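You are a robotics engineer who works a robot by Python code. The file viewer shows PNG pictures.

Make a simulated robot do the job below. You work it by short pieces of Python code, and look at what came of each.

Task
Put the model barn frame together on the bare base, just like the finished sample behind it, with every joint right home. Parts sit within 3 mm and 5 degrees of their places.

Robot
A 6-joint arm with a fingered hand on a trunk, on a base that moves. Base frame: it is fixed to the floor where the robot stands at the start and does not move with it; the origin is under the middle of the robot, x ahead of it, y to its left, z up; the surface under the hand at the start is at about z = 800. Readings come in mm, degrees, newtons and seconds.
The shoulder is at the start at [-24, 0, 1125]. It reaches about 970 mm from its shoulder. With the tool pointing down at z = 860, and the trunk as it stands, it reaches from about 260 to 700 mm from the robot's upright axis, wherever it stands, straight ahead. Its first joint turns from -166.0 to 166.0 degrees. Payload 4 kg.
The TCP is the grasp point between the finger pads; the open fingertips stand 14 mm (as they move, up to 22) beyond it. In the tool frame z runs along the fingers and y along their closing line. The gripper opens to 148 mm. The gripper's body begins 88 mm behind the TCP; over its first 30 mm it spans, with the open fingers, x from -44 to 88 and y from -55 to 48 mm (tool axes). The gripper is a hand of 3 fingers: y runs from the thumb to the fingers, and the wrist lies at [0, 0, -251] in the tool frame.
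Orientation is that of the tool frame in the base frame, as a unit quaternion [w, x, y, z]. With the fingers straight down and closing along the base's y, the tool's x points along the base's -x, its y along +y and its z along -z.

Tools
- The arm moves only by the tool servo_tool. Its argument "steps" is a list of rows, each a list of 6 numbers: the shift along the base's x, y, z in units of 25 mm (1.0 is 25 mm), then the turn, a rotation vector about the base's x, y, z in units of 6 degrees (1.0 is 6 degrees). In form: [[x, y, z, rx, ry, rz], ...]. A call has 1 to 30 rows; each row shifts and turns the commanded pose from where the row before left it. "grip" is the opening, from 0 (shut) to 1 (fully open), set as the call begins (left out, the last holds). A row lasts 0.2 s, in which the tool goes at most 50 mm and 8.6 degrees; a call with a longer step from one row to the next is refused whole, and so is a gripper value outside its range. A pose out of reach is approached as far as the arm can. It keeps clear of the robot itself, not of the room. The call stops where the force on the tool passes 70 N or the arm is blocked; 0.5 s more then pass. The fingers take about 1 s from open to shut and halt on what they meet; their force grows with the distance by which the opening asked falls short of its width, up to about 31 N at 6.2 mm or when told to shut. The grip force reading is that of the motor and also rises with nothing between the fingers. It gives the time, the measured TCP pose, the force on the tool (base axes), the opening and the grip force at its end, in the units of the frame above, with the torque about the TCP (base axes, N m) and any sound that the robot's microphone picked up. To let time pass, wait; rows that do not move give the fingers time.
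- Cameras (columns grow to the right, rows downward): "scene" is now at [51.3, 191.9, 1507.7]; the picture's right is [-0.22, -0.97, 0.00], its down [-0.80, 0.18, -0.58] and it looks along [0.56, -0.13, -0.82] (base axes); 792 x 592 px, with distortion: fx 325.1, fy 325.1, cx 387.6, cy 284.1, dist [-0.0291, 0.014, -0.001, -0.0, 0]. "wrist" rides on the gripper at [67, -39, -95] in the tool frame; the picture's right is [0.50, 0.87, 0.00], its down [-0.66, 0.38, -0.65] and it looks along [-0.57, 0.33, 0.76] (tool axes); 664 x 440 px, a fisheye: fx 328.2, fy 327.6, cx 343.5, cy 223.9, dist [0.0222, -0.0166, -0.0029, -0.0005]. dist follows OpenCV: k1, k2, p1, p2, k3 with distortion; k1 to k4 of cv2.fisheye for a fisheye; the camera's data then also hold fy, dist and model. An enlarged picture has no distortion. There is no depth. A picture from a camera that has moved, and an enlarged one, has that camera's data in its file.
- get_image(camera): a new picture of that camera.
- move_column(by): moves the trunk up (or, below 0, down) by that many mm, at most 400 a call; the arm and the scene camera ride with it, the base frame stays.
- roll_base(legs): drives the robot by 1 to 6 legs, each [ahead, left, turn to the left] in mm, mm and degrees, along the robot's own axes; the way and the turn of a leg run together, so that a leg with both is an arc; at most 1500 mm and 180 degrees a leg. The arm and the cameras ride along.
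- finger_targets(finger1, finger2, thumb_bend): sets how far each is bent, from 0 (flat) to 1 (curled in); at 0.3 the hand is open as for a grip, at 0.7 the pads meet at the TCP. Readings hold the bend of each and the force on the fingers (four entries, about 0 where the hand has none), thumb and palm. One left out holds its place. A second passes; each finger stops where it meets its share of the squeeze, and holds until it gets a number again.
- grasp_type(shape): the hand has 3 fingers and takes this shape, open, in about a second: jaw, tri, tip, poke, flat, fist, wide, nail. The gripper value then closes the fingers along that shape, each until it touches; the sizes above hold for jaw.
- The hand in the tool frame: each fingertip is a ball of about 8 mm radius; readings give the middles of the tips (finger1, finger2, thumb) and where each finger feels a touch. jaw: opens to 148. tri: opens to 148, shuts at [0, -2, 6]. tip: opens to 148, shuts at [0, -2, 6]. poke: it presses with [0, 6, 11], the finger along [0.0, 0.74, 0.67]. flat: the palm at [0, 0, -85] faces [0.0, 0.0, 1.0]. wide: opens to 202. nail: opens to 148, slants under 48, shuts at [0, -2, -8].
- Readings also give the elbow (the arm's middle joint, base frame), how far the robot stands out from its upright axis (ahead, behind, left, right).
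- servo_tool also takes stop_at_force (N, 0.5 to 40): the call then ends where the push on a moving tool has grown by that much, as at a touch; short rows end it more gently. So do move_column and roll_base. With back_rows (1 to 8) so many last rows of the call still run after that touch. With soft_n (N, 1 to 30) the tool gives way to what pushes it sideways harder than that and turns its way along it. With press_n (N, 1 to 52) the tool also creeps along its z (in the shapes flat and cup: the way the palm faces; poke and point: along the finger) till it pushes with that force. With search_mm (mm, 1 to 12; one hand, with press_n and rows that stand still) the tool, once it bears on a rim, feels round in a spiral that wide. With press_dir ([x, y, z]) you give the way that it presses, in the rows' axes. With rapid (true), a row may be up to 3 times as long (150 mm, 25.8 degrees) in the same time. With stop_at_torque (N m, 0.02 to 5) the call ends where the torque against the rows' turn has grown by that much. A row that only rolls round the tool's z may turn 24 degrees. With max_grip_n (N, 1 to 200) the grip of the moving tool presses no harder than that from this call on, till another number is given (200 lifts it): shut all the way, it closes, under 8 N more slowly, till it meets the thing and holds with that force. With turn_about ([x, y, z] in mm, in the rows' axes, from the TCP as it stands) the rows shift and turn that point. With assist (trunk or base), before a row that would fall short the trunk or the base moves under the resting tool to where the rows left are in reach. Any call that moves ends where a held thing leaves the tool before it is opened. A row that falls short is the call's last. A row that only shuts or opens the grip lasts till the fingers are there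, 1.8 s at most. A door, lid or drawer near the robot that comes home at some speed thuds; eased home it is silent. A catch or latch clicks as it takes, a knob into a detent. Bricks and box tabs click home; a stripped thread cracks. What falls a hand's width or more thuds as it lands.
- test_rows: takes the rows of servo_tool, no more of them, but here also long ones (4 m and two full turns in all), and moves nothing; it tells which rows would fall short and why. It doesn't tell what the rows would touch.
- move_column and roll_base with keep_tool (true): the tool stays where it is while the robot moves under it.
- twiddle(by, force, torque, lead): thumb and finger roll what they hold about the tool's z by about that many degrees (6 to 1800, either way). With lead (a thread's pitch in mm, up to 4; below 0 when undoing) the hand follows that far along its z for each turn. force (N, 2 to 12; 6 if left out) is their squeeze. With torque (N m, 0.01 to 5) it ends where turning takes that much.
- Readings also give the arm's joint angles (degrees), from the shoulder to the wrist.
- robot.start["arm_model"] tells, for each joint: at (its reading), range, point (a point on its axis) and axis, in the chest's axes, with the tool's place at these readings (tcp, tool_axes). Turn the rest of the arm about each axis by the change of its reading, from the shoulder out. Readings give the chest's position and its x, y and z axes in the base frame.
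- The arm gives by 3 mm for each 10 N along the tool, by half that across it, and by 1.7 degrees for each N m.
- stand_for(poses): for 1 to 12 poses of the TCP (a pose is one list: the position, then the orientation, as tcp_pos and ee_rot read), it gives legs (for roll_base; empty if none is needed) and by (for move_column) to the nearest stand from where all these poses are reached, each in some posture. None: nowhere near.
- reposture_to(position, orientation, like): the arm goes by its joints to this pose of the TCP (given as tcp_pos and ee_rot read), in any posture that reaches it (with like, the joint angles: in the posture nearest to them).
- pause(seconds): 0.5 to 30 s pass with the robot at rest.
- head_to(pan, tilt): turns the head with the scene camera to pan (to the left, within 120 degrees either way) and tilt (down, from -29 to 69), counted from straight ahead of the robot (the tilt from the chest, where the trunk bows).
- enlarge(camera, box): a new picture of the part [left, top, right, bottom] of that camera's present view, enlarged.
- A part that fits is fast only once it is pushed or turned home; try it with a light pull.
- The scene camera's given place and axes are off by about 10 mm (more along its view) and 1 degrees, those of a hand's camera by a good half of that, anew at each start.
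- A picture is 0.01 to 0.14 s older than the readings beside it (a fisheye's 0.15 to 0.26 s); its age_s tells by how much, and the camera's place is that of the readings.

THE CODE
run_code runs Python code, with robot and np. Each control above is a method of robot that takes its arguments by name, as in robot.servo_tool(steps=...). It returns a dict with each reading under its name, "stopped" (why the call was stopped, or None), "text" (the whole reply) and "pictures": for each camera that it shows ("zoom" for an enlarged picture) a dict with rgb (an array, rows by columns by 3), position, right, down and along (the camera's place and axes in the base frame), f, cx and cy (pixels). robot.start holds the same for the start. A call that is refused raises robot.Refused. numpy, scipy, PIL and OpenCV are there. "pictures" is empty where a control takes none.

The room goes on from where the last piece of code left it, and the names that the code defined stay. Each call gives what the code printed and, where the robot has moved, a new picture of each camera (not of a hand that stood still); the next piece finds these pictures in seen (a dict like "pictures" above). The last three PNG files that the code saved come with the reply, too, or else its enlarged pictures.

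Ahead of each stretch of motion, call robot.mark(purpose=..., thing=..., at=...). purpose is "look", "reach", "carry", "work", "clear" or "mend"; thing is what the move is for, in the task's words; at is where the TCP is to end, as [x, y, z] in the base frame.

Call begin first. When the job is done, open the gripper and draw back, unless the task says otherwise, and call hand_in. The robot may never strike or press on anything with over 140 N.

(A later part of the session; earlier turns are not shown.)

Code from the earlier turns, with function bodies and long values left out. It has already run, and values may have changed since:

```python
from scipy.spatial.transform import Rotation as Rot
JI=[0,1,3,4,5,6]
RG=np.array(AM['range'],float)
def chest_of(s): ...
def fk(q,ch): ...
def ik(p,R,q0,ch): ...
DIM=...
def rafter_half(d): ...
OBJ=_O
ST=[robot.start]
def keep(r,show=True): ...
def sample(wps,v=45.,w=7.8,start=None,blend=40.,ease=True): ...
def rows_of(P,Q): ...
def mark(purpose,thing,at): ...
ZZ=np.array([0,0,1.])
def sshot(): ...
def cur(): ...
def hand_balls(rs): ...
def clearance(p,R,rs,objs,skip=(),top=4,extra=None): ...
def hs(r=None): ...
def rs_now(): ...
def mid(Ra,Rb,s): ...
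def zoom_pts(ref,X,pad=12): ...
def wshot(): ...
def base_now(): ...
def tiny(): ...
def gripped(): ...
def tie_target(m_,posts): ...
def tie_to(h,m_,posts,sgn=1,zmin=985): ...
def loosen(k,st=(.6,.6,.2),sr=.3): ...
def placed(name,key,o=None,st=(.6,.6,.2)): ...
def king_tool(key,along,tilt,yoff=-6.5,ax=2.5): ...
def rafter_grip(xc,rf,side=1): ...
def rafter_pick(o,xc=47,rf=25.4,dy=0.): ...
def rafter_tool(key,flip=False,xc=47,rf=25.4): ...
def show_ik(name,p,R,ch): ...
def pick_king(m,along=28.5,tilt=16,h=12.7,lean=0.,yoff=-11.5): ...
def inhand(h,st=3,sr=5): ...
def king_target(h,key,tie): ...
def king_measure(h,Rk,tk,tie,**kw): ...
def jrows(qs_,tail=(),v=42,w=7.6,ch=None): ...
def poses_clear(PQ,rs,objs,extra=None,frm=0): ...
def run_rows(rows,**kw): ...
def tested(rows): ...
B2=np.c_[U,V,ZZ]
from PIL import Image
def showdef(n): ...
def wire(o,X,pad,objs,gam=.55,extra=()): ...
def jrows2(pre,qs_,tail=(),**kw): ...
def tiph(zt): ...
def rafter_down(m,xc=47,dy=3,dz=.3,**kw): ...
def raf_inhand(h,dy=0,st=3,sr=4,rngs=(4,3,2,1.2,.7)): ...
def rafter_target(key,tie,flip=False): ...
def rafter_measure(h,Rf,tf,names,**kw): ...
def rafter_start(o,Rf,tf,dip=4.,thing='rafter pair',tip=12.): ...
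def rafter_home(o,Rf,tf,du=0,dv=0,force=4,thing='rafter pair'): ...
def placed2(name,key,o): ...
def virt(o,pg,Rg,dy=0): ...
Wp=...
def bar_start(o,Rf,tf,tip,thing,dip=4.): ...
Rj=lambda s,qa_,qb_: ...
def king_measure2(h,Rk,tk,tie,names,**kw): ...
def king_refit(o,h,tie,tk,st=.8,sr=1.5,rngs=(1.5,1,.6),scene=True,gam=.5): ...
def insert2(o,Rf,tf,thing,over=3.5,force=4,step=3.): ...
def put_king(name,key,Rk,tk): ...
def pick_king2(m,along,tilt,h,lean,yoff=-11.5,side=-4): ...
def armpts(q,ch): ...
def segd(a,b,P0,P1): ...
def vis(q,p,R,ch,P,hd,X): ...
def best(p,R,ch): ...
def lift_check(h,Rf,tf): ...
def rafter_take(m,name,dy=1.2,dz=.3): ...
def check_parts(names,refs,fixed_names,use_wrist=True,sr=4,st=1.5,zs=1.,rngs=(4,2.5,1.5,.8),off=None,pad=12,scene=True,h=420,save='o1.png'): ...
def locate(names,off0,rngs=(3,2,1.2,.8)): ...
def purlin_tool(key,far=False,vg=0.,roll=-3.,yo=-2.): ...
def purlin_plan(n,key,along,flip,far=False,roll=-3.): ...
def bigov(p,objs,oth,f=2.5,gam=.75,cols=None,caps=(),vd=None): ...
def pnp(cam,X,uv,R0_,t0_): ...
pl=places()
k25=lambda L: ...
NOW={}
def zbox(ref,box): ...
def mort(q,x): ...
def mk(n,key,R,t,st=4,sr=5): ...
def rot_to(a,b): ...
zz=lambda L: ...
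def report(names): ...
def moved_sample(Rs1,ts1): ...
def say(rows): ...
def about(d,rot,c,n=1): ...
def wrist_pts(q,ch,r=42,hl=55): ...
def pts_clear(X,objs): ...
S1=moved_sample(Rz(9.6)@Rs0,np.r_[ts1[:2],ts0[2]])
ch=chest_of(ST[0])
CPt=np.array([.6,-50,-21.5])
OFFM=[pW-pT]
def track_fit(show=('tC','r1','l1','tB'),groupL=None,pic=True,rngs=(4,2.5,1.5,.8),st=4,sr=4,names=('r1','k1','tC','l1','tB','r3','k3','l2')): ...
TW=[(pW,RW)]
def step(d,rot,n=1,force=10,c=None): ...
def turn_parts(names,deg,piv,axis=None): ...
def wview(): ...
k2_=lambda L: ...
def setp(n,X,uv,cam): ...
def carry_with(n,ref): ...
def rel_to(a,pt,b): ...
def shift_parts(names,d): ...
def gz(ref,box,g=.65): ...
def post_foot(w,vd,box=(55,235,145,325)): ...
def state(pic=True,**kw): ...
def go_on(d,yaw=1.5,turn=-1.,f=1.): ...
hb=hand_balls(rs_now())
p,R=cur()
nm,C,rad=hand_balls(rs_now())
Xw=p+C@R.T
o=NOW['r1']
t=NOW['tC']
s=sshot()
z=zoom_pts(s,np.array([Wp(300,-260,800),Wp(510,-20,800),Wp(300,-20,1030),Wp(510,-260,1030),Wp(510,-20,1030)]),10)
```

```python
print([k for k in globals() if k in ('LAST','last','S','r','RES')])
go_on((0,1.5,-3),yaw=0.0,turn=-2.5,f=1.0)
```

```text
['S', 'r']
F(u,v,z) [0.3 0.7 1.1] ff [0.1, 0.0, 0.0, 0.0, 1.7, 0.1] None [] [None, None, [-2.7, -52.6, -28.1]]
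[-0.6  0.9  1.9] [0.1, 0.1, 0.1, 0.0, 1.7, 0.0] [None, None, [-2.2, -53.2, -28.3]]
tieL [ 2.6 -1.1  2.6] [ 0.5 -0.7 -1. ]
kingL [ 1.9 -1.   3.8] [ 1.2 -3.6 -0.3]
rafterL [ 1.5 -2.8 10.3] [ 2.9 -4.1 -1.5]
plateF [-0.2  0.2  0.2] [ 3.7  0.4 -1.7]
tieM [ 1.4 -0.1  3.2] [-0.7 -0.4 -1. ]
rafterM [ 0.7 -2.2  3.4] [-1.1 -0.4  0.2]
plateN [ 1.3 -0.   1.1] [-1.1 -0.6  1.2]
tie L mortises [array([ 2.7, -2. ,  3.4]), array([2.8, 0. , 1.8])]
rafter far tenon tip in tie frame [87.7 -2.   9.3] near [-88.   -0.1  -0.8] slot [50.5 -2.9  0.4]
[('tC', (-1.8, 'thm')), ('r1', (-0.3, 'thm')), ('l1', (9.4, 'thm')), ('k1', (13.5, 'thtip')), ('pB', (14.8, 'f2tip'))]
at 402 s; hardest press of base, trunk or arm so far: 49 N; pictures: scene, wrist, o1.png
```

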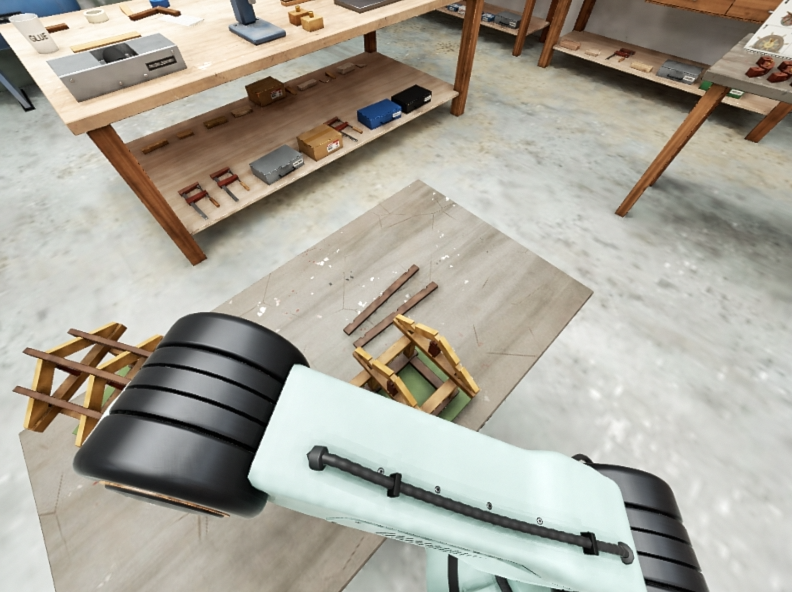

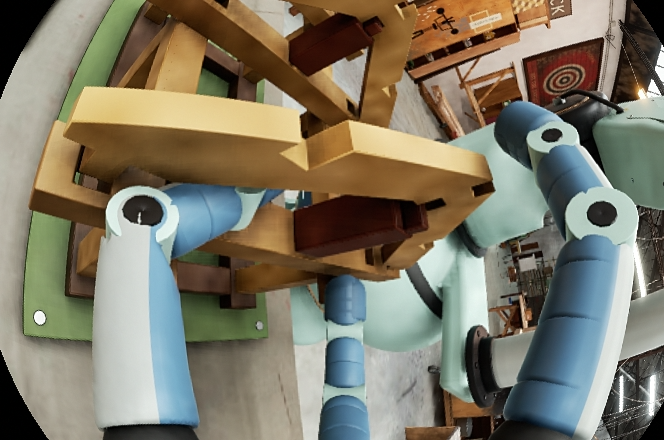

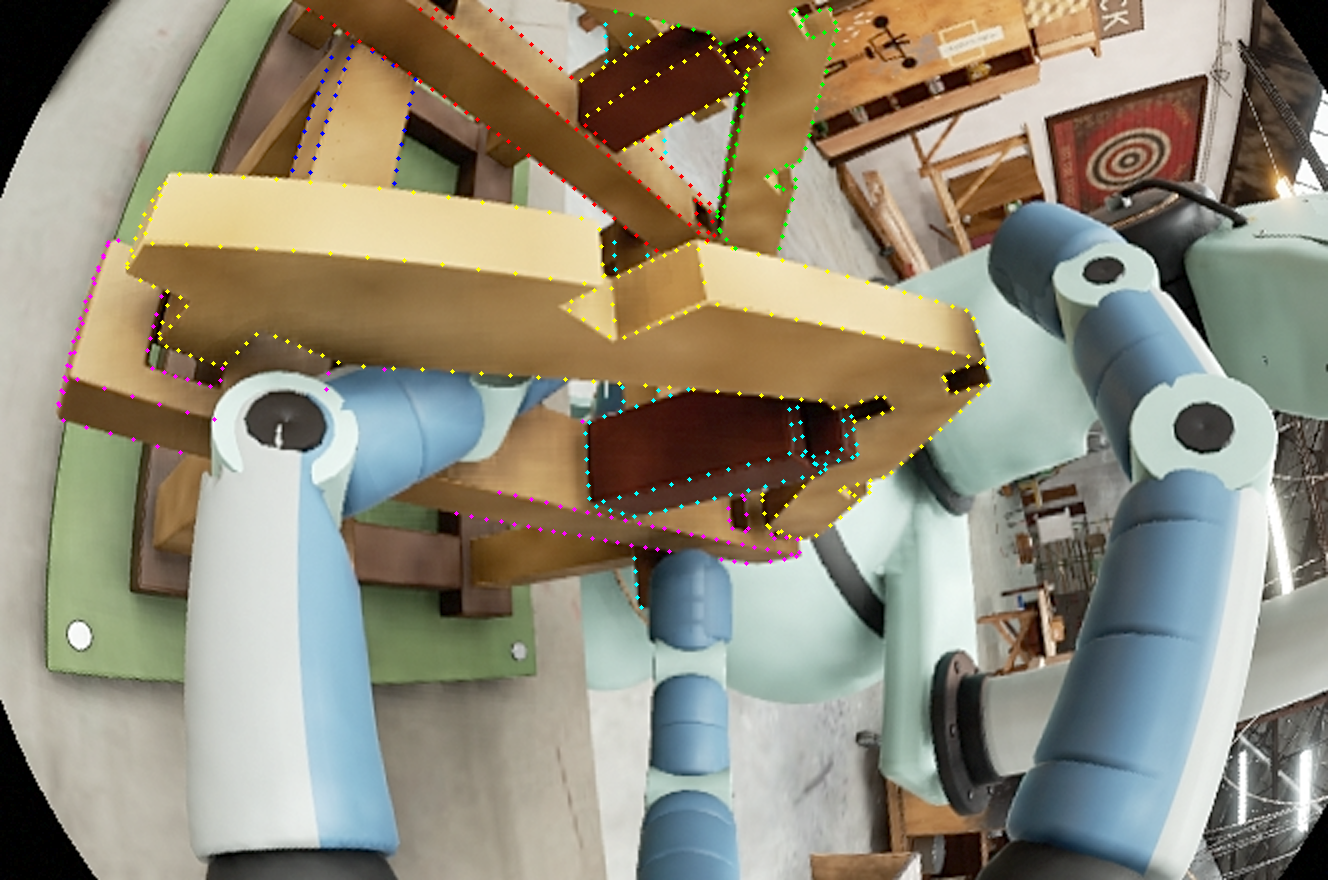

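```python
def go2(d,yaw=0.0,force=5,pic=True,shift=None):
    step(d,(0,0,yaw),force=force)
    r=robot.pause(seconds=0.6); keep(r,False)
    print('force',(np.array(r['force'])@B2).round(1),r['finger forces'],r['touch'])
    if shift is not None: shift_parts(('r1',),np.array(shift,float))
    state(rngs=(3,2,1.2,0.8),st=2.5,sr=2.5,pic=pic)
    print('tcp',(cur()[0]@B2).round(1))
go2((0,2.0,0.6))
```

```text
F(u,v,z) [-0.6  0.6  0.4] ff [0.0, 0.1, 0.0, 0.0, 0.6, 0.0] None [] [None, None, [0.8, -50.9, -26.3]]
force [-0.9  0.3 -1.1] [0.0, 0.1, 0.0, 0.0, 0.6, 0.1] [None, None, [3.5, -50.0, -25.0]]
tieL [ 2.2 -0.8  2.6] [ 0.6 -0.7 -0.5]
kingL [ 1.3 -1.   4.1] [ 0.8 -3.7 -0.5]
rafterL [ 1.1 -2.2 10.6] [ 3.4 -3.8 -0.7]
plateF [-0.5  0.6 -0.2] [ 4.1  0.4 -1.8]
tieM [1.3 0.1 3.3] [-0.7 -0.1 -0.7]
rafterM [ 0.6 -2.   3.6] [-1.1 -0.3  0.7]
plateN [ 0.7 -0.3  1.2] [-0.9 -0.5  1.2]
tie L mortises [array([ 2.2, -1.2,  3.3]), array([ 2.3, -0.2,  1.9])]
rafter far tenon tip in tie frame [87.7 -1.2  9.4] near [-88.   -0.1  -0.2] slot [50.4 -3.1 -0.1]
[('tC', (-1.2, 'thm')), ('r1', (-0.2, 'thm')), ('l1', (9.2, 'thm')), ('k1', (13.6, 'thtip')), ('pB', (17.1, 'f2tip'))]
tcp [416.  -33.1 968.2]
at 403 s; hardest press of base, trunk or arm so far: 49 N; pictures: scene, wrist, o1.png
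```

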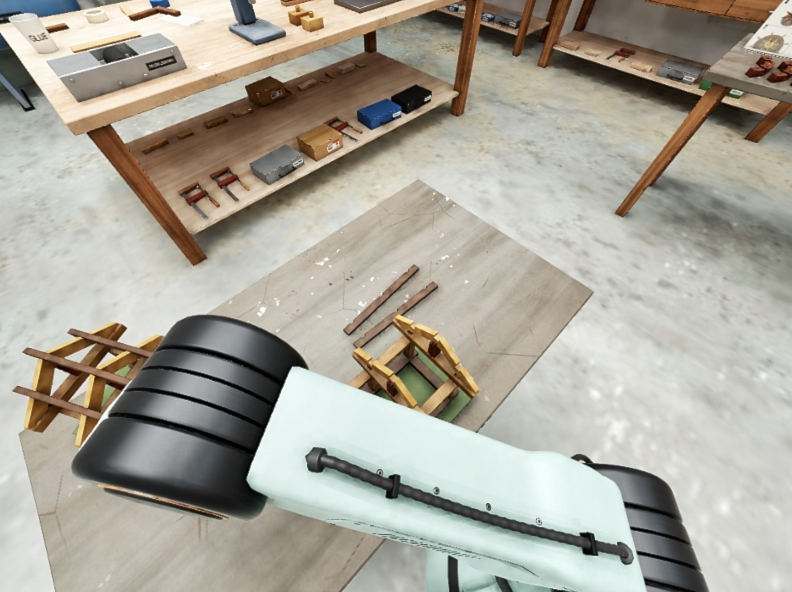

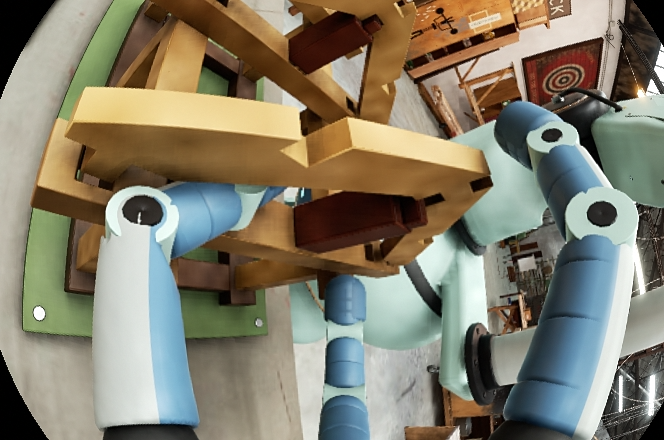

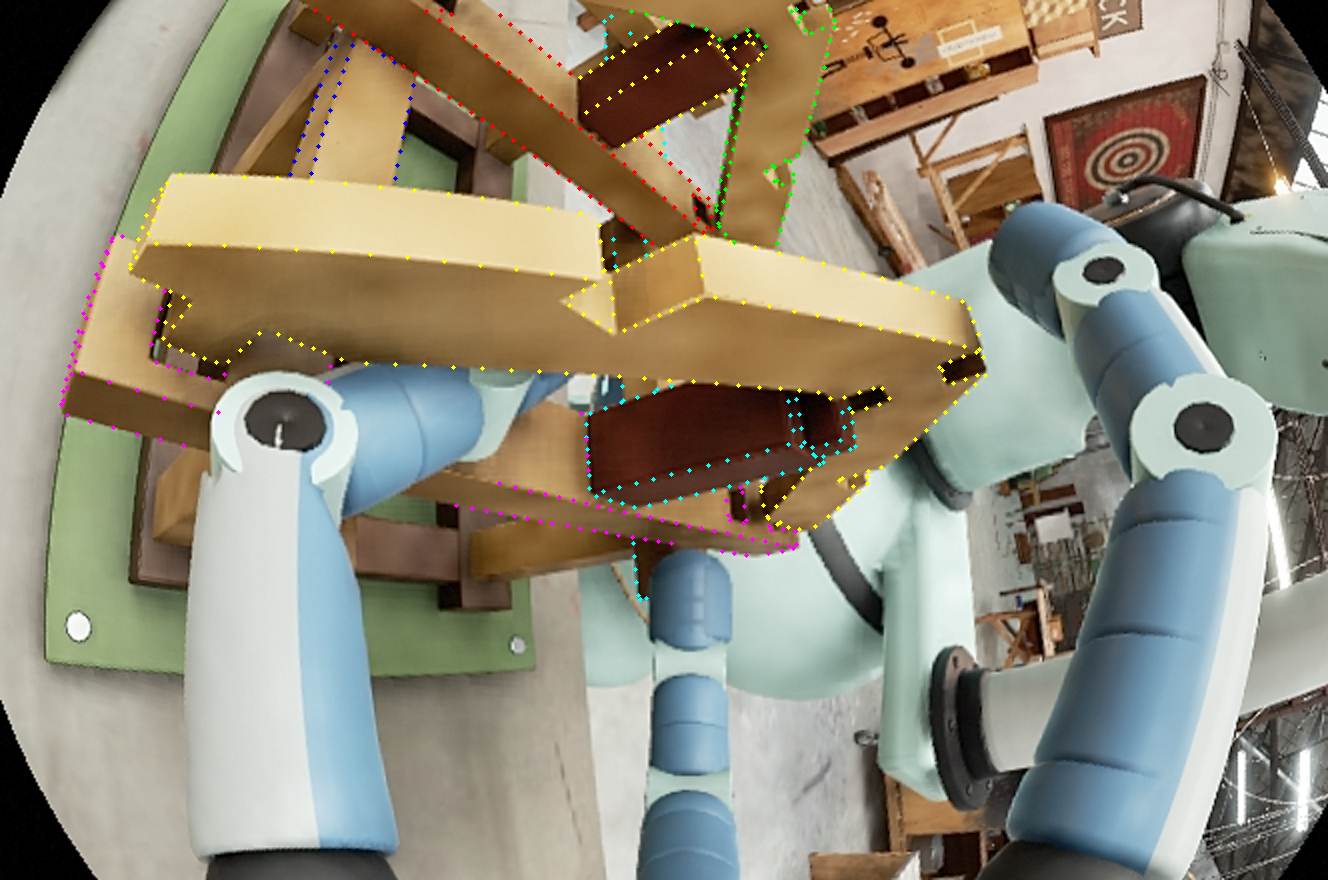

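```python
go2((0,1.6,0.0))
w=wshot(); z=zbox(w,(30,110,150,230)); Image.fromarray((255*(z['rgb']/255.)**0.7).astype('uint8')).save('o2.png')
```

```text
F(u,v,z) [-0.4  0.7 -0.3] ff [0.0, 0.0, 0.1, 0.0, 0.5, 0.0] None [] [None, None, [4.5, -49.5, -25.0]]
force [-0.8  0.5  0.1] [0.1, 0.0, 0.0, 0.1, 0.7, 0.0] [None, None, [4.4, -49.9, -26.1]]
tieL [ 2.1 -0.8  2.5] [ 0.5 -0.7 -0.4]
kingL [ 1.3 -0.9  4.1] [ 0.8 -4.1 -0.5]
rafterL [ 1.1 -2.2 10.5] [ 3.3 -3.9 -0.7]
plateF [-0.4  1.1  0.4] [ 2.9  0.4 -1.4]
tieM [1.2 0.2 3.3] [-0.6 -0.1 -0.7]
rafterM [ 0.5 -2.2  3.5] [-1.3 -0.2  0.7]
plateN [ 0.4 -0.3  1. ] [-1.  -0.7  1.2]
tie L mortises [array([ 2.2, -1.2,  3.3]), array([ 2.2, -0.3,  1.8])]
rafter far tenon tip in tie frame [87.7 -1.2  9.4] near [-88.   -0.1  -0.2] slot [50.5 -3.1 -0.4]
[('tC', (-1.2, 'thm')), ('r1', (-0.2, 'thm')), ('l1', (11.4, 'thm')), ('k1', (13.7, 'thtip')), ('pB', (17.1, 'f2tip'))]
tcp [416.  -33.1 968.2]
at 404 s; hardest press of base, trunk or arm so far: 49 N; pictures: scene, wrist, o1.png, o2.png
```

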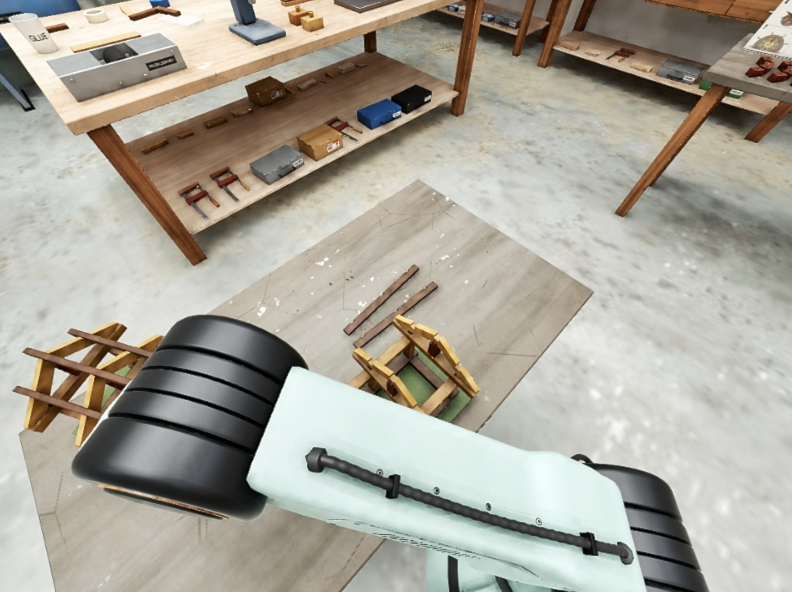

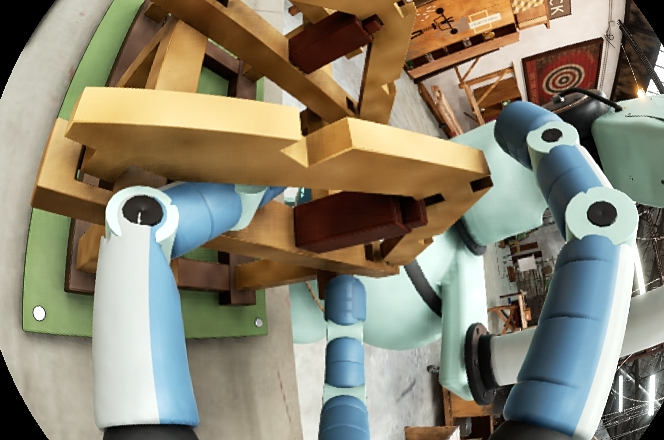

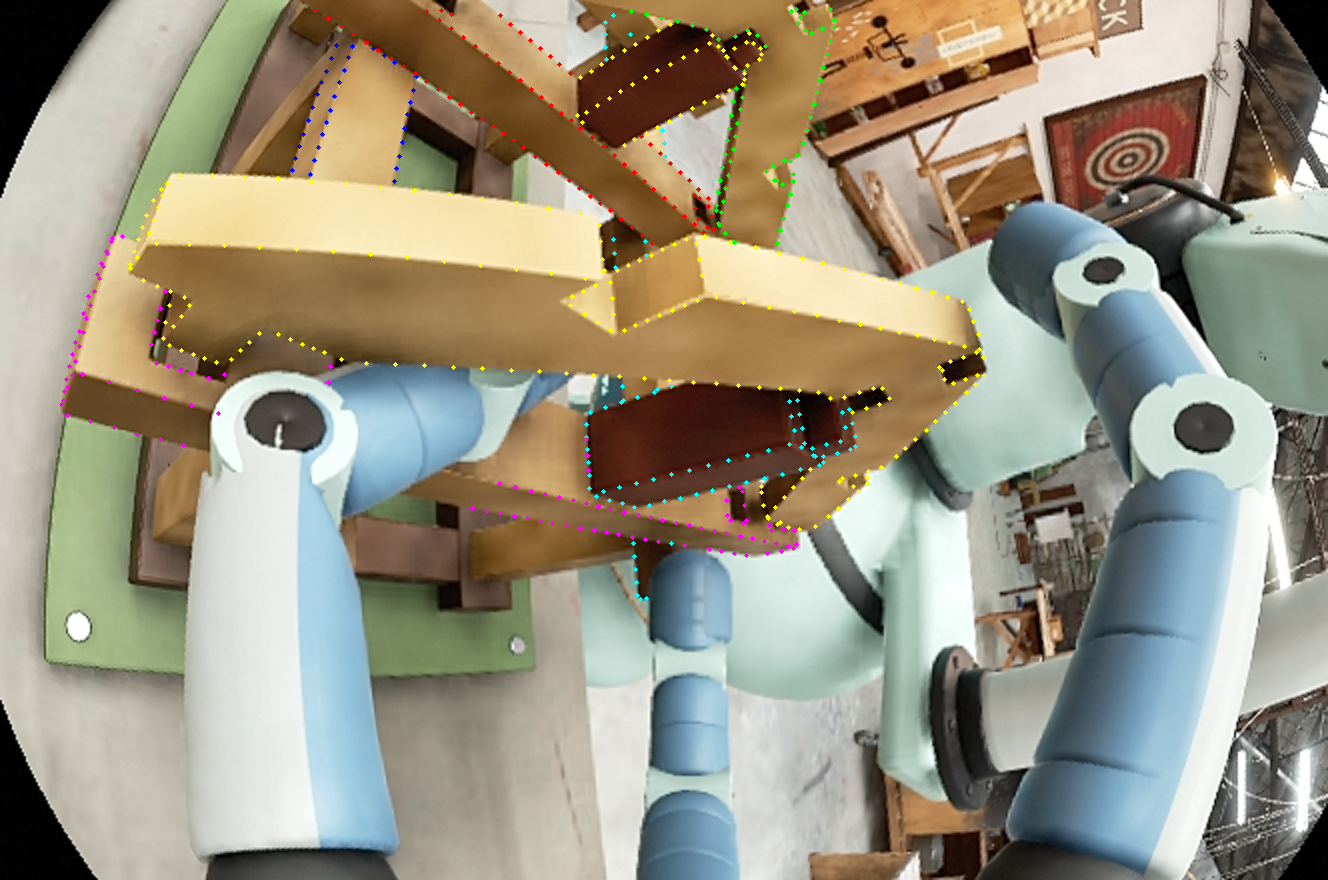

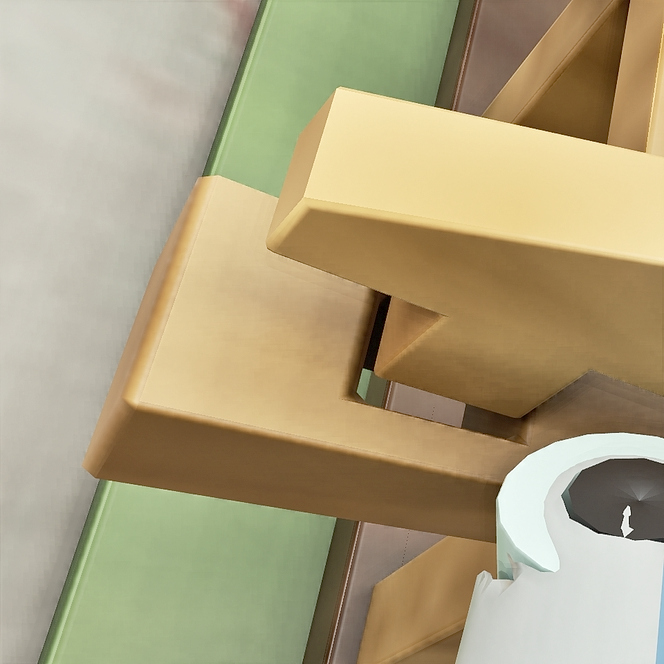

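```python
go2((0,1.5,0.0),pic=False)
w=wshot(); z=zbox(w,(30,110,150,230)); Image.fromarray((255*(z['rgb']/255.)**0.7).astype('uint8')).save('o2.png')
```

```text
Traceback (most recent call last):
  File "code218", line 1, in <module>
    go2((0,1.5,0.0),pic=False)
    ~~~^^^^^^^^^^^^^^^^^^^^^^^
  File "code216", line 2, in go2
    step(d,(0,0,yaw),force=force)
    ~~~~^^^^^^^^^^^^^^^^^^^^^^^^^
  File "code197", line 17, in step
    print('F(u,v,z)',(np.array(r['force'])@B2).round(1),'ff',r['finger forces'],r['stopped'] and r['stopped'][:40],[l for l in r['text'].split('\n') if 'leant' in l or 'heard' in l],r['touch']); return r
                                                                                                                                                                                      ~^^^^^^^^^
KeyError: 'touch'
at 405 s; hardest press of base, trunk or arm so far: 49 N; pictures: scene, wrist
```

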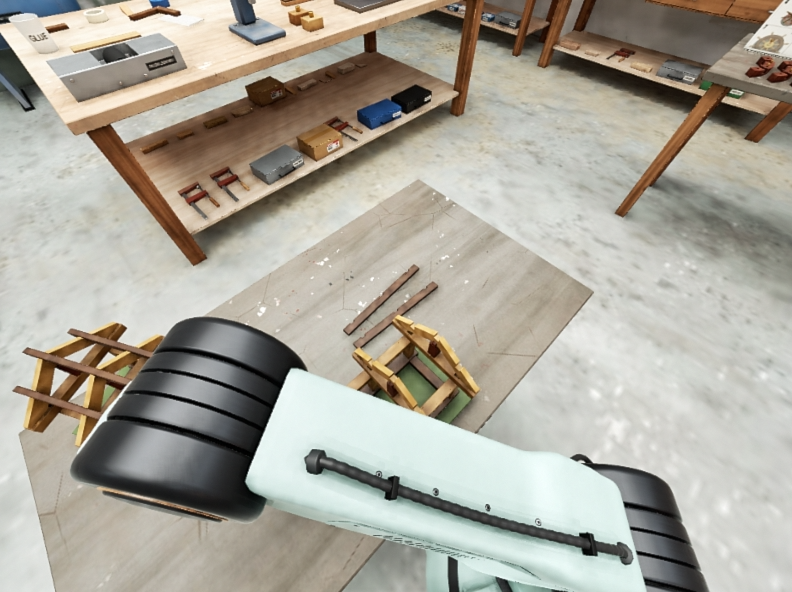

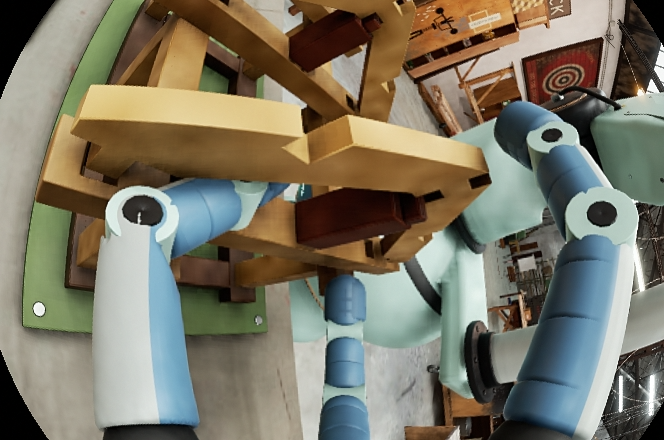

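```python
def step(d,rot=(0,0,0),n=1,force=10,c=None,thing='left truss'):
    p,R=cur()
    c=p+R@CPt if c is None else c
    rows=about(B2@np.array(d,float),B2@np.array(rot,float),c,n)+[[0.]*6]*2
    t=robot.test_rows(steps=rows)['text']
    if not t.startswith('every'): print('NOT IN REACH',t[:400]); return None
    mark('mend',thing,p+B2@np.array(d,float))
    r=robot.servo_tool(steps=rows,stop_at_force=force); keep(r,False)
    print('F(u,v,z)',(np.array(r['force'])@B2).round(1),'ff',r['finger forces'],r['stopped'] and r['stopped'][:40],[l for l in r['text'].split('\n') if 'leant' in l or 'heard' in l],r.get('touch')); return r
def go2(d,yaw=0.0,force=5,pic=True,shift=None,n=1):
    r=step(d,(0,0,yaw),force=force,n=n)
    if r is None: return
    if shift is not None: shift_parts(('r1',),np.array(shift,float))
    state(rngs=(3,2,1.2,0.8),st=2.5,sr=2.5,pic=pic)
    print('tcp',(cur()[0]@B2).round(1))
print((cur()[0]@B2).round(1))
state(rngs=(3,2,1.2,0.8),st=2.5,sr=2.5)
w=wshot(); z=zbox(w,(30,110,150,230)); Image.fromarray((255*(z['rgb']/255.)**0.7).astype('uint8')).save('o2.png')
```

```text
[415.2 -30.4 968.2]
tieL [1.4 1.1 7.4] [-0.5  1.1 -0.9]
kingL [ 0.9 -0.4  3.6] [ 1.  -5.  -0.2]
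rafterL [-0.1 -2.  10.1] [ 2.9 -3.8 -0.5]
plateF [-0.7  1.6  0.5] [ 2.3  0.7 -0.7]
tieM [0.7 0.9 3.4] [-0.6  0.1 -0.8]
rafterM [-0.  -1.7  3.2] [-0.9 -0.3  0.7]
plateN [-0.1 -0.2  0.8] [-0.6 -0.1  0.9]
tie L mortises [array([1.2, 0.1, 6.2]), array([1.3, 2.1, 8.6])]
rafter far tenon tip in tie frame [87.  -2.   6.7] near [-88.3  -3.   -8.3] slot [50.5 -2.9 -0.5]
[('tC', (-3.7, 'thm')), ('r1', (-0.1, 'thm')), ('l1', (12.7, 'thm')), ('k1', (13.9, 'thtip')), ('pB', (19.4, 'f2tip'))]
at 405 s; hardest press of base, trunk or arm so far: 49 N; pictures: o1.png, o2.png
```

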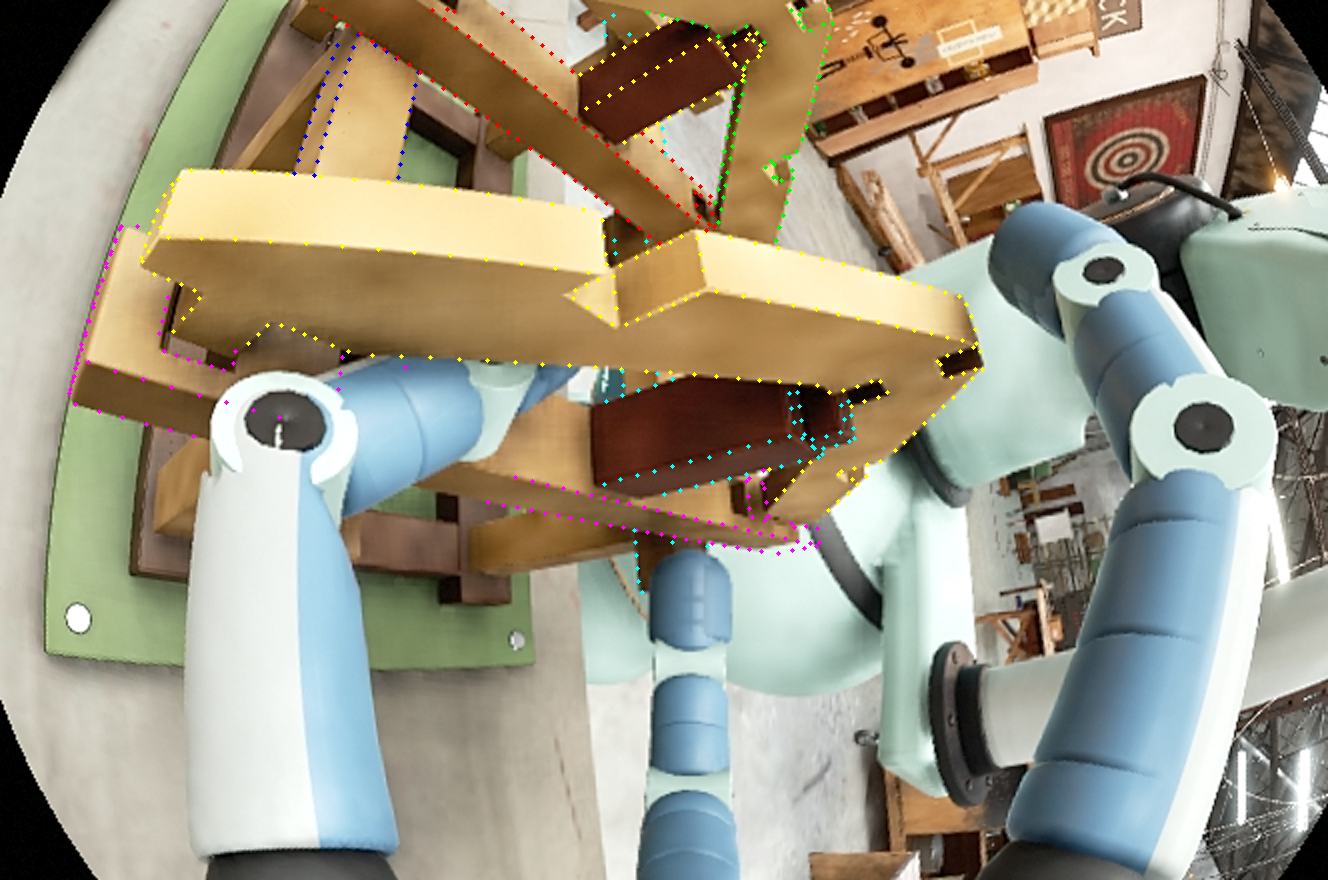

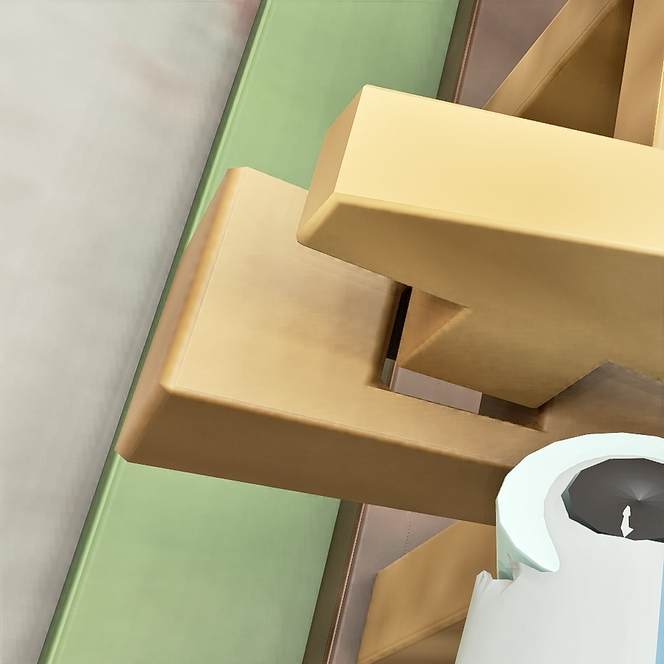

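```python
print(type(ST), list(ST.keys()) if isinstance(ST,dict) else None)
ch=chest_of(ST); print(ch)
for k in ST:
    if k not in('pictures','text'): print(k,ST[k])
print('JI',JI,'RG',RG)
p,R=cur()
q0=np.array(ST['joints']) if 'joints' in ST else None
print(base_now())
```

```text
<class 'list'> None
Traceback (most recent call last):
  File "code221", line 2, in <module>
    ch=chest_of(ST); print(ch)
  File "code9", line 16, in chest_of
    def chest_of(s): return np.array(s['chest position'],float), np.array(s['chest axes'],float).T
                                     ~^^^^^^^^^^^^^^^^^^
TypeError: list indices must be integers or slices, not str
at 405 s; hardest press of base, trunk or arm so far: 49 N; pictures: none, as the robot has not moved
```

```python
s0=ST[0]
for k in s0:
    if k not in('pictures','text'): print(k,s0[k])
ch=chest_of(s0)
print('JI',JI,'RG',RG)
print(base_now())
p,R=cur()
```

```text
stopped None
time_s 405.1
tcp_pos [406.3, 92.9, 966.8]
ee_rot [0.579, 0.62, -0.465, 0.254]
force [-0.7, -0.2, 0.2]
mean force [0.09, 0.59, -0.24]
wrist_torque [-0.03, -0.01, 0.03]
grip_width 72.1
finger_force 0.0
shape fingers
bend [0.37, 0.45, 0.59]
finger forces [0.1, 0.1, 0.0, 0.1, 0.2, 0.0]
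fingertips [[58.7, 36.3, 6.6], [-47.5, 27.0, 6.2], [0.3, -29.2, 6.0]]
joint angles [-67.0, 53.7, 0.0, 94.0, -25.6, 107.8, -125.4]
elbow [370.0, 148.7, 1298.6]
joints allow a turn about the tool's z of [290.0, -40.0]
trunk travel left (down, up) [-275.0, 42.0]
robot x, y, heading [175.8, -116.9, -13.4]
stands out [271.0, 278.0, 545.0, 260.0]
chest position [123.9, -99.8, 1129.4]
chest axes [[0.964, -0.2307, -0.1322], [0.2328, 0.9725, 0.0], [0.1286, -0.0308, 0.9912]]
head pan, tilt [-12.9, 54.7]
hardest press of base, trunk or arm so far 49 N
stops so far 1, the hardest at 77 N
cur (array([406.4 ,  90.33, 968.15]), array([[ 0.44, -0.87, -0.22],
       [-0.28,  0.1 , -0.95],
       [ 0.85,  0.48, -0.2 ]]))
JI [0, 1, 3, 4, 5, 6] RG [[-164.  164.]
 [ -84.  118.]
 [   0.    0.]
 [   2.  147.]
 [-164.  164.]
 [-115.  115.]
 [-172.  172.]]
(array([ 175.8, -116.9,    0. ]), -13.4)
at 405 s; hardest press of base, trunk or arm so far: 49 N; pictures: none, as the robot has not moved
```

```python
q=np.array(s0['joint angles'],float)
print(fk(q,ch)[0], ik(p,R,q,ch))
A=armpts(q,ch); print(np.array(A).shape); print((np.array(A)@B2).round(0))
X=wrist_pts(q,ch); print(X.shape, pts_clear(X,S1))
print(type(S1),len(S1),S1[0].keys())
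print(sample([(p+np.array([0,0,100.]),R)])[0].shape)
print(clearance(p,R,rs_now(),list(NOW.values())))
print(clearance(p,R,rs_now(),S1))
print([ (k,type(v)) for k,v in OBJ.items() if 't' not in v])
```

```text
[406.07  92.33 966.51] (array([ -66.91,   53.43,    0.  ,   94.4 ,  -25.8 ,  107.8 , -125.47]), 1.7253290798055052e-07)
(7, 3)
[[  97. -135.  959.]
 [ 116. -146. 1125.]
 [ 195.  -96. 1187.]
 [ 396.   36. 1298.]
 [ 460.   96. 1221.]
 [ 538.  184. 1017.]
 [ 504.  125. 1003.]]
(384, 3) (5.8, 'SpurlinN')
<class 'list'> 21 dict_keys(['name', 'kind', 'R', 't'])
(6, 3)
[('tC', (-4.5, 'thm')), ('r1', (-1.7, 'thm')), ('pA', (6.6, 'thm')), ('l1', (12.5, 'thm'))]
[('SpurlinN', (0.4, 'wrist')), ('SrafterR', (24.2, 'wrist')), ('SpurlinC', (30.2, 'wrist')), ('StieR', (40.4, 'wrist'))]
[('base', <class 'dict'>), ('u1', <class 'dict'>), ('u2', <class 'dict'>), ('u3', <class 'dict'>)]
at 405 s; hardest press of base, trunk or arm so far: 49 N; pictures: none, as the robot has not moved
```

```python
for o in S1:
    if 'purlin' in o['name'] or 'base' in o['name']: print(o['name'],(o['t']@B2).round(0),(B2.T@o['R'])[:,0].round(2))
NOW['tC']['R']=pl['tieL'][0].copy() if isinstance(pl['tieL'],tuple) else NOW['tC']['R']
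print(type(pl['tieL']), pl['tieL'])
```

```text
SpurlinF [765. 160. 973.] [0.85 0.53 0.  ]
SpurlinN [707. 254. 973.] [0.85 0.53 0.  ]
SpurlinC [ 736.  207. 1008.] [0.85 0.53 0.  ]
Sbase [736. 207. 801.] [ 0.53 -0.85  0.  ]
<class 'dict'> {'name': 'tieL', 'kind': 'tie', 'R': array([[ 0.96, -0.29,  0.  ],
       [ 0.29,  0.96,  0.  ],
       [ 0.  ,  0.  ,  1.  ]]), 't': array([395.11,  85.46, 930.07])}
at 405 s; hardest press of base, trunk or arm so far: 49 N; pictures: none, as the robot has not moved
```

```python
NOW['tC']['R']=pl['tieL']['R'].copy(); NOW['tC']['t']=pl['tieL']['t']+B2@np.array([1.3,-0.5,2.2])
def qnow(): return np.array(ST[0]['joint angles'],float)
def chnow(): return chest_of(ST[0])
def uvz(x): return (np.asarray(x)@B2).round(1)
def Ruv(ax,deg): return Rot.from_rotvec(np.radians(deg)*(B2@(np.array(ax,float)/np.linalg.norm(ax)))).as_matrix()
def tool_uv(y,z):
    z=B2@np.array(z,float); z/=np.linalg.norm(z); y=B2@np.array(y,float); y-=z*(y@z); y/=np.linalg.norm(y)
    return np.c_[np.cross(y,z),y,z]
def arm_cloud(q,ch):
    A=np.array(armpts(q,ch)); X=[wrist_pts(q,ch)]
    a,b=A[3],A[5]; d=(b-a)/np.linalg.norm(b-a); e1=np.cross(d,ZZ); e1/=np.linalg.norm(e1)+1e-9; e2=np.cross(d,e1)
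    th=np.linspace(0,2*np.pi,10,endpoint=False)
    for s_ in np.linspace(0,1,8):
        X.append(a+(b-a)*s_+55*(np.outer(np.cos(th),e1)+np.outer(np.sin(th),e2)))
    return np.concatenate(X)
def check(P,Q,rs,objs,big=None,extra=None,frm=0,q0=None,ch=None,top=5,skip=()):
    ch=chnow() if ch is None else ch; q=qnow() if q0 is None else q0
    best={}; worst=0; qs=[]; bigc={}
    Rm=Q.as_matrix()
    for i,(p_,R_) in enumerate(zip(P,Rm)):
        q,e=ik(p_,R_,q,ch); worst=max(worst,e); qs.append(q)
        if i<frm: continue
        rs_i=rs(i/max(1,len(P)-1)) if callable(rs) else rs
        for k,(d,w_) in clearance(p_,R_,rs_i,objs,top=8,extra=extra,skip=skip):
            if k not in best or d<best[k][0]: best[k]=(d,w_,i)
        if big:
            X=arm_cloud(q,ch); d,k=pts_clear(X,big)
            if k not in bigc or d<bigc[k][0]: bigc[k]=(d,i)
    qs=np.array(qs)
    print('n',len(P),'ikerr %.2f'%worst,'q end',qs[-1][JI].round(0),'min',qs[:,JI].min(0).round(0),'max',qs[:,JI].max(0).round(0),'maxstep',np.abs(np.diff(qs,axis=0)).max().round(1) if len(qs)>1 else 0)
    L=sorted(best.items(),key=lambda kv:kv[1][0])[:top]; print(' hand',L)
    Lb=sorted(bigc.items(),key=lambda kv:kv[1][0])[:2]
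    if big: print(' arm',Lb)
    return dict(hand=L[0][1][0] if L else 99,arm=Lb[0][1][0] if Lb else 99,ik=worst,qs=qs)
def reach_ok(rows):
    ok=True
    n=len(rows)
    if n<=30:
        t=robot.test_rows(steps=rows)['text']
    else:
        # merge rows pairwise so the whole way is tested in one go
        k=int(np.ceil(n/30)); rr=[]
        for i in range(0,n,k):
            blk=np.array(rows[i:i+k],float); Rm=Rot.identity()
            for b in blk: Rm=Rot.from_rotvec(np.radians(6*b[3:]))*Rm
            rr.append(list(blk[:,:3].sum(0))+list(np.degrees(Rm.as_rotvec())/6))
        t=robot.test_rows(steps=rr)['text']
    ok=t.startswith('every')
    print(' test_rows:',t.split('\ntime_s')[0][:500 if not ok else 60])
    return ok
def play(rows,still=2,grip=None,show=True,**kw):
    rows=[list(map(float,r_)) for r_ in rows]+[[0.]*6]*still
    n=int(np.ceil(len(rows)/30)); sz_=int(np.ceil(len(rows)/n))
    for i in range(n):
        a=dict(kw)
        if grip is not None and i==0: a['grip']=grip
        r=robot.servo_tool(steps=rows[i*sz_:(i+1)*sz_],**a); keep(r,False)
        odd=[l for l in r['text'].split('\n') if any(w_ in l for w_ in('leant','heard','short','thud','click'))]
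        if odd: print('  !',odd)
        if r['stopped']: print('  STOPPED',r['stopped'][:200]); break
    if show: print('  at',uvz(cur()[0]),'F',uvz(r.get('mean force',r['force'])),'ff',r['finger forces'],'q',np.array(r['joint angles'])[JI].round(0))
    return r
p,R=cur()
cp=p+R@CPt
def pose_about(d,yaw,c=cp,R0=R,p0=p):
    Rr=Ruv((0,0,1),yaw); return (c+B2@np.array(d,float)+Rr@(p0-c),Rr@R0)
FR=list(NOW.values())
for d1,y1 in [((-8,22,1),4),((-10,24,2),7),((-6,25,2),8)]:
    wps=[pose_about(d1,y1),pose_about((d1[0]-10,d1[1]+22,45),y1+8)]
    P,Q=sample(wps,v=5,blend=10); print(d1,y1); check(P,Q,rs_now(),FR+S1,big=S1,frm=2)
```

```text
(-8, 22, 1) 4
n 16 ikerr 0.00 q end [ -76.   48.   99.  -29.  110. -128.] min [ -76.   48.   94.  -29.  108. -128.] max [ -67.   54.   99.  -26.  110. -125.] maxstep 0.9
 hand [('tC', (1.1, 'thd', 2)), ('r1', (2.9, 'thd', 2)), ('SpurlinN', (6.9, 'wrist', 2)), ('k1', (8.4, 'thtip', 7)), ('l1', (12.3, 'thm', 2))]
 arm [('SpurlinN', (5.6, 2))]
(-10, 24, 2) 7
n 16 ikerr 0.00 q end [ -78.   48.  100.  -30.  109. -128.] min [ -78.   48.   94.  -30.  107. -128.] max [ -67.   53.  100.  -26.  109. -125.] maxstep 1.2
 hand [('tC', (1.4, 'thd', 2)), ('r1', (3.1, 'thd', 2)), ('k1', (7.6, 'thtip', 7)), ('SpurlinN', (10.6, 'wrist', 2)), ('l1', (12.5, 'thm', 2))]
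 arm [('SpurlinN', (7.0, 2))]
(-6, 25, 2) 8
n 16 ikerr 0.00 q end [ -78.   48.  100.  -31.  109. -129.] min [ -78.   48.   94.  -31.  107. -129.] max [ -67.   53.  100.  -26.  109. -125.] maxstep 1.3
 hand [('tC', (1.5, 'thd', 2)), ('r1', (3.0, 'thd', 2)), ('SpurlinN', (11.3, 'wrist', 2)), ('k1', (12.0, 'thtip', 6)), ('l1', (12.6, 'thm', 2))]
 arm [('SpurlinN', (6.9, 2))]
at 405 s; hardest press of base, trunk or arm so far: 49 N; pictures: none, as the robot has not moved
```

```python
Rd=tool_uv((-1,0,0),(0,0,-1))
print((B2.T@Rd).round(2))
e1=pose_about((-6,25,2),7); e2=pose_about((-10,45,50),10)
hov=(Wp(520,-8,1045),Rd)
Rmid=mid(e2[1],Rd,0.5)
wps=[e1,e2,(Wp(455,10,1075),Rmid),hov]
P,Q=sample(wps,v=30,w=7,blend=15)
c=check(P,Q,rs_now(),FR+S1,big=S1,frm=1)
rows=rows_of(P,Q); print(len(rows)); print(np.round(rows[:5],2)); reach_ok(rows)
```

```text
[[ 0. -1.  0.]
 [-1.  0.  0.]
 [ 0.  0. -1.]]
n 17 ikerr 0.00 q end [ -52.   10.  113.   -8.   52. -154.] min [ -75.   10.   94.  -28.   52. -154.] max [ -52.   53.  113.   -8.  111. -125.] maxstep 6.8
 hand [('tC', (2.0, 'thd', 1)), ('r1', (4.8, 'thd', 1)), ('k1', (12.6, 'thtip', 2)), ('l1', (12.8, 'thm', 1)), ('SpurlinN', (14.0, 'wrist', 1))]
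 arm [('SpurlinN', (8.0, 1)), ('SpurlinC', (118.3, 5))]
16
[[-0.19  0.28  0.03 -0.    0.    0.51]
 [-0.31  0.5   0.44  0.   -0.    0.75]
 [-0.19  0.36  1.08  0.01 -0.    0.29]
 [ 0.16  0.24  0.74  0.85 -0.12  0.03]
 [ 0.31  0.12  0.39  1.11 -0.15 -0.12]]
 test_rows: every row is in reach
fingertips at the last pose, as now be
at 405 s; hardest press of base, trunk or arm so far: 49 N; pictures: scene, wrist
```

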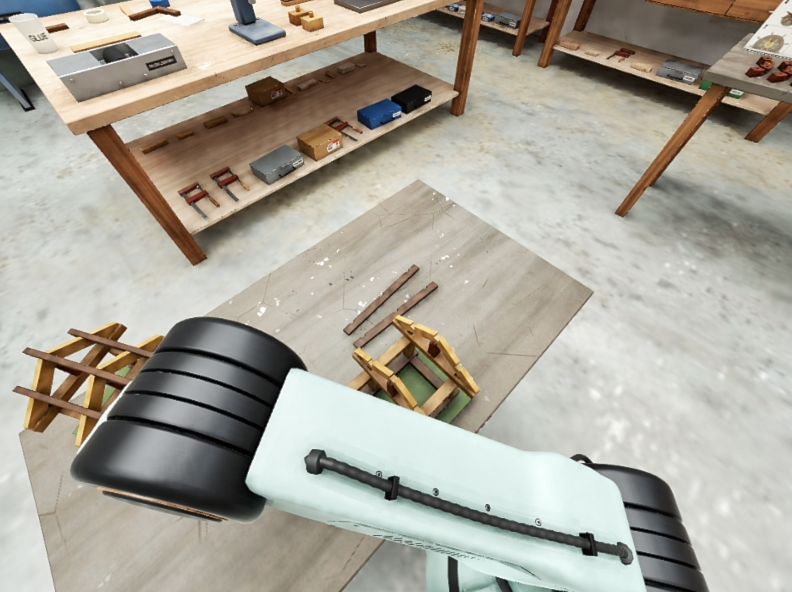

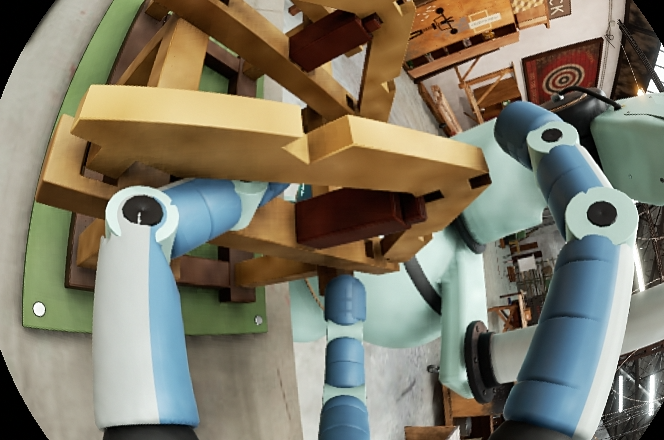

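```python
wps=[pose_about((-3,10,1.0),3.5),pose_about((-8,33,4),8.5)]
P,Q=sample(wps,v=5,w=2,blend=8)
c=check(P,Q,rs_now(),FR+S1,big=S1,frm=2)
rows=rows_of(P,Q)
if reach_ok(rows) and c['arm']>4:
    mark('mend','left truss',wps[-1][0])
    r=play(rows,stop_at_force=5)
tiny()
```

```text
n 9 ikerr 0.00 q end [ -73.   53.   95.  -28.  108. -126.] min [ -73.   53.   94.  -28.  107. -126.] max [ -67.   53.   95.  -26.  108. -125.] maxstep 1.1
 hand [('tC', (1.4, 'thm', 2)), ('r1', (2.2, 'thd', 2)), ('SpurlinN', (10.0, 'wrist', 2)), ('k1', (11.5, 'thtip', 6)), ('l1', (12.6, 'thm', 2))]
 arm [('SpurlinN', (7.0, 2))]
 test_rows: every row is in reach
fingertips at the last pose, as now be
  at [409.7  -4.2 972. ] F [-0.  -0.5  0.2] ff [0.1, 0.0, 0.0, 0.1, 0.0, 0.0] q [ -73.   54.   95.  -28.  108. -126.]
at 407 s; hardest press of base, trunk or arm so far: 49 N; pictures: scene, wrist, o1.png
```

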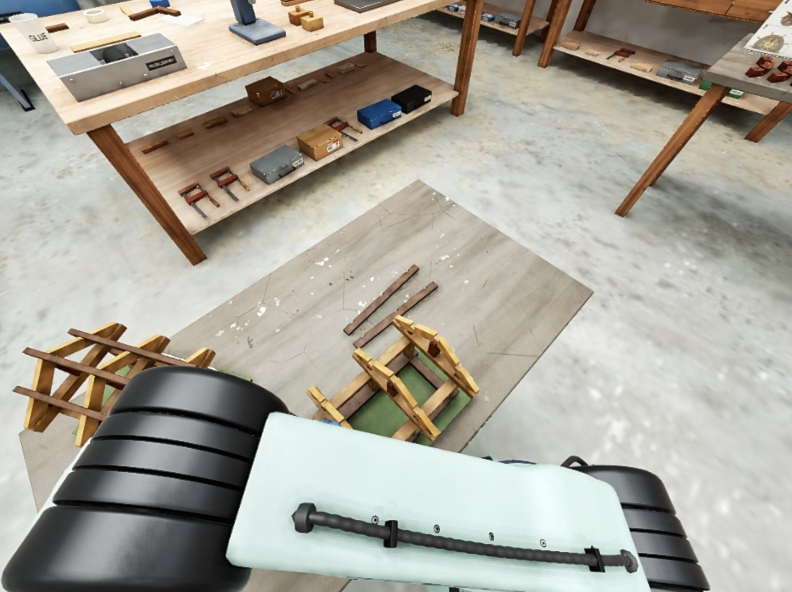

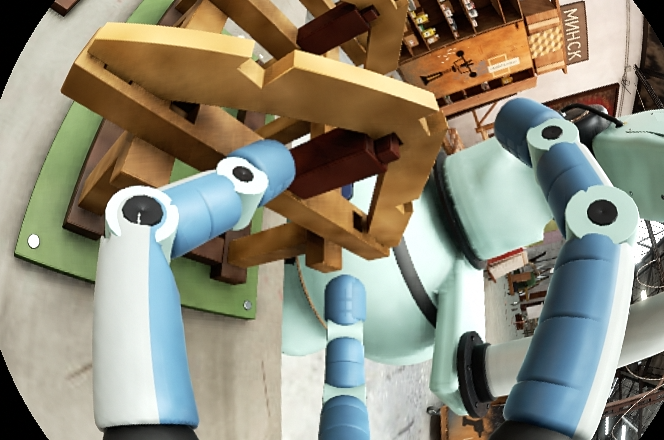

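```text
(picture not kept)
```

```python
w=wshot(); z=zbox(w,(40,0,460,300)); Image.fromarray((255*(z['rgb']/255.)**0.7).astype('uint8')).resize((1200,int(1200*z['rgb'].shape[0]/z['rgb'].shape[1]))).save('o2.png')
state(rngs=(5,3,2,1.2,0.8),st=3,sr=5)
```

```text
tieL [1.5 0.1 2.7] [-0.5 -0.3 -0.1]
kingL [-0.2 -1.7  2.1] [ 0.6 -0.8 -1.2]
rafterL [-3.9 -4.5 11. ] [ 6.4 -3.   3.3]
plateF [ 0.4  0.3 -0.9] [ 0.7 -0.7 -0.1]
tieM [1.2 2.1 3.2] [-0.8 -0.3  0.4]
rafterM [ 0.8 -2.1  3. ] [-1.8  0.4  0.8]
plateN [-0.2 -0.6  0.2] [-0.2 -0.5  0.5]
tie L mortises [array([ 1.5, -0. ,  3.1]), array([1.5, 0.1, 2.4])]
rafter far tenon tip in tie frame [83.   1.6  9.3] near [-92.5  -8.2   0.6] slot [52.7 -7.4  4.8]
[('tC', (8.2, 'thtip')), ('k1', (12.9, 'thtip')), ('r1', (16.0, 'f1tip')), ('l1', (25.3, 'thd')), ('l2', (25.7, 'f2tip'))]
at 407 s; hardest press of base, trunk or arm so far: 49 N; pictures: o2.png, o1.png
```

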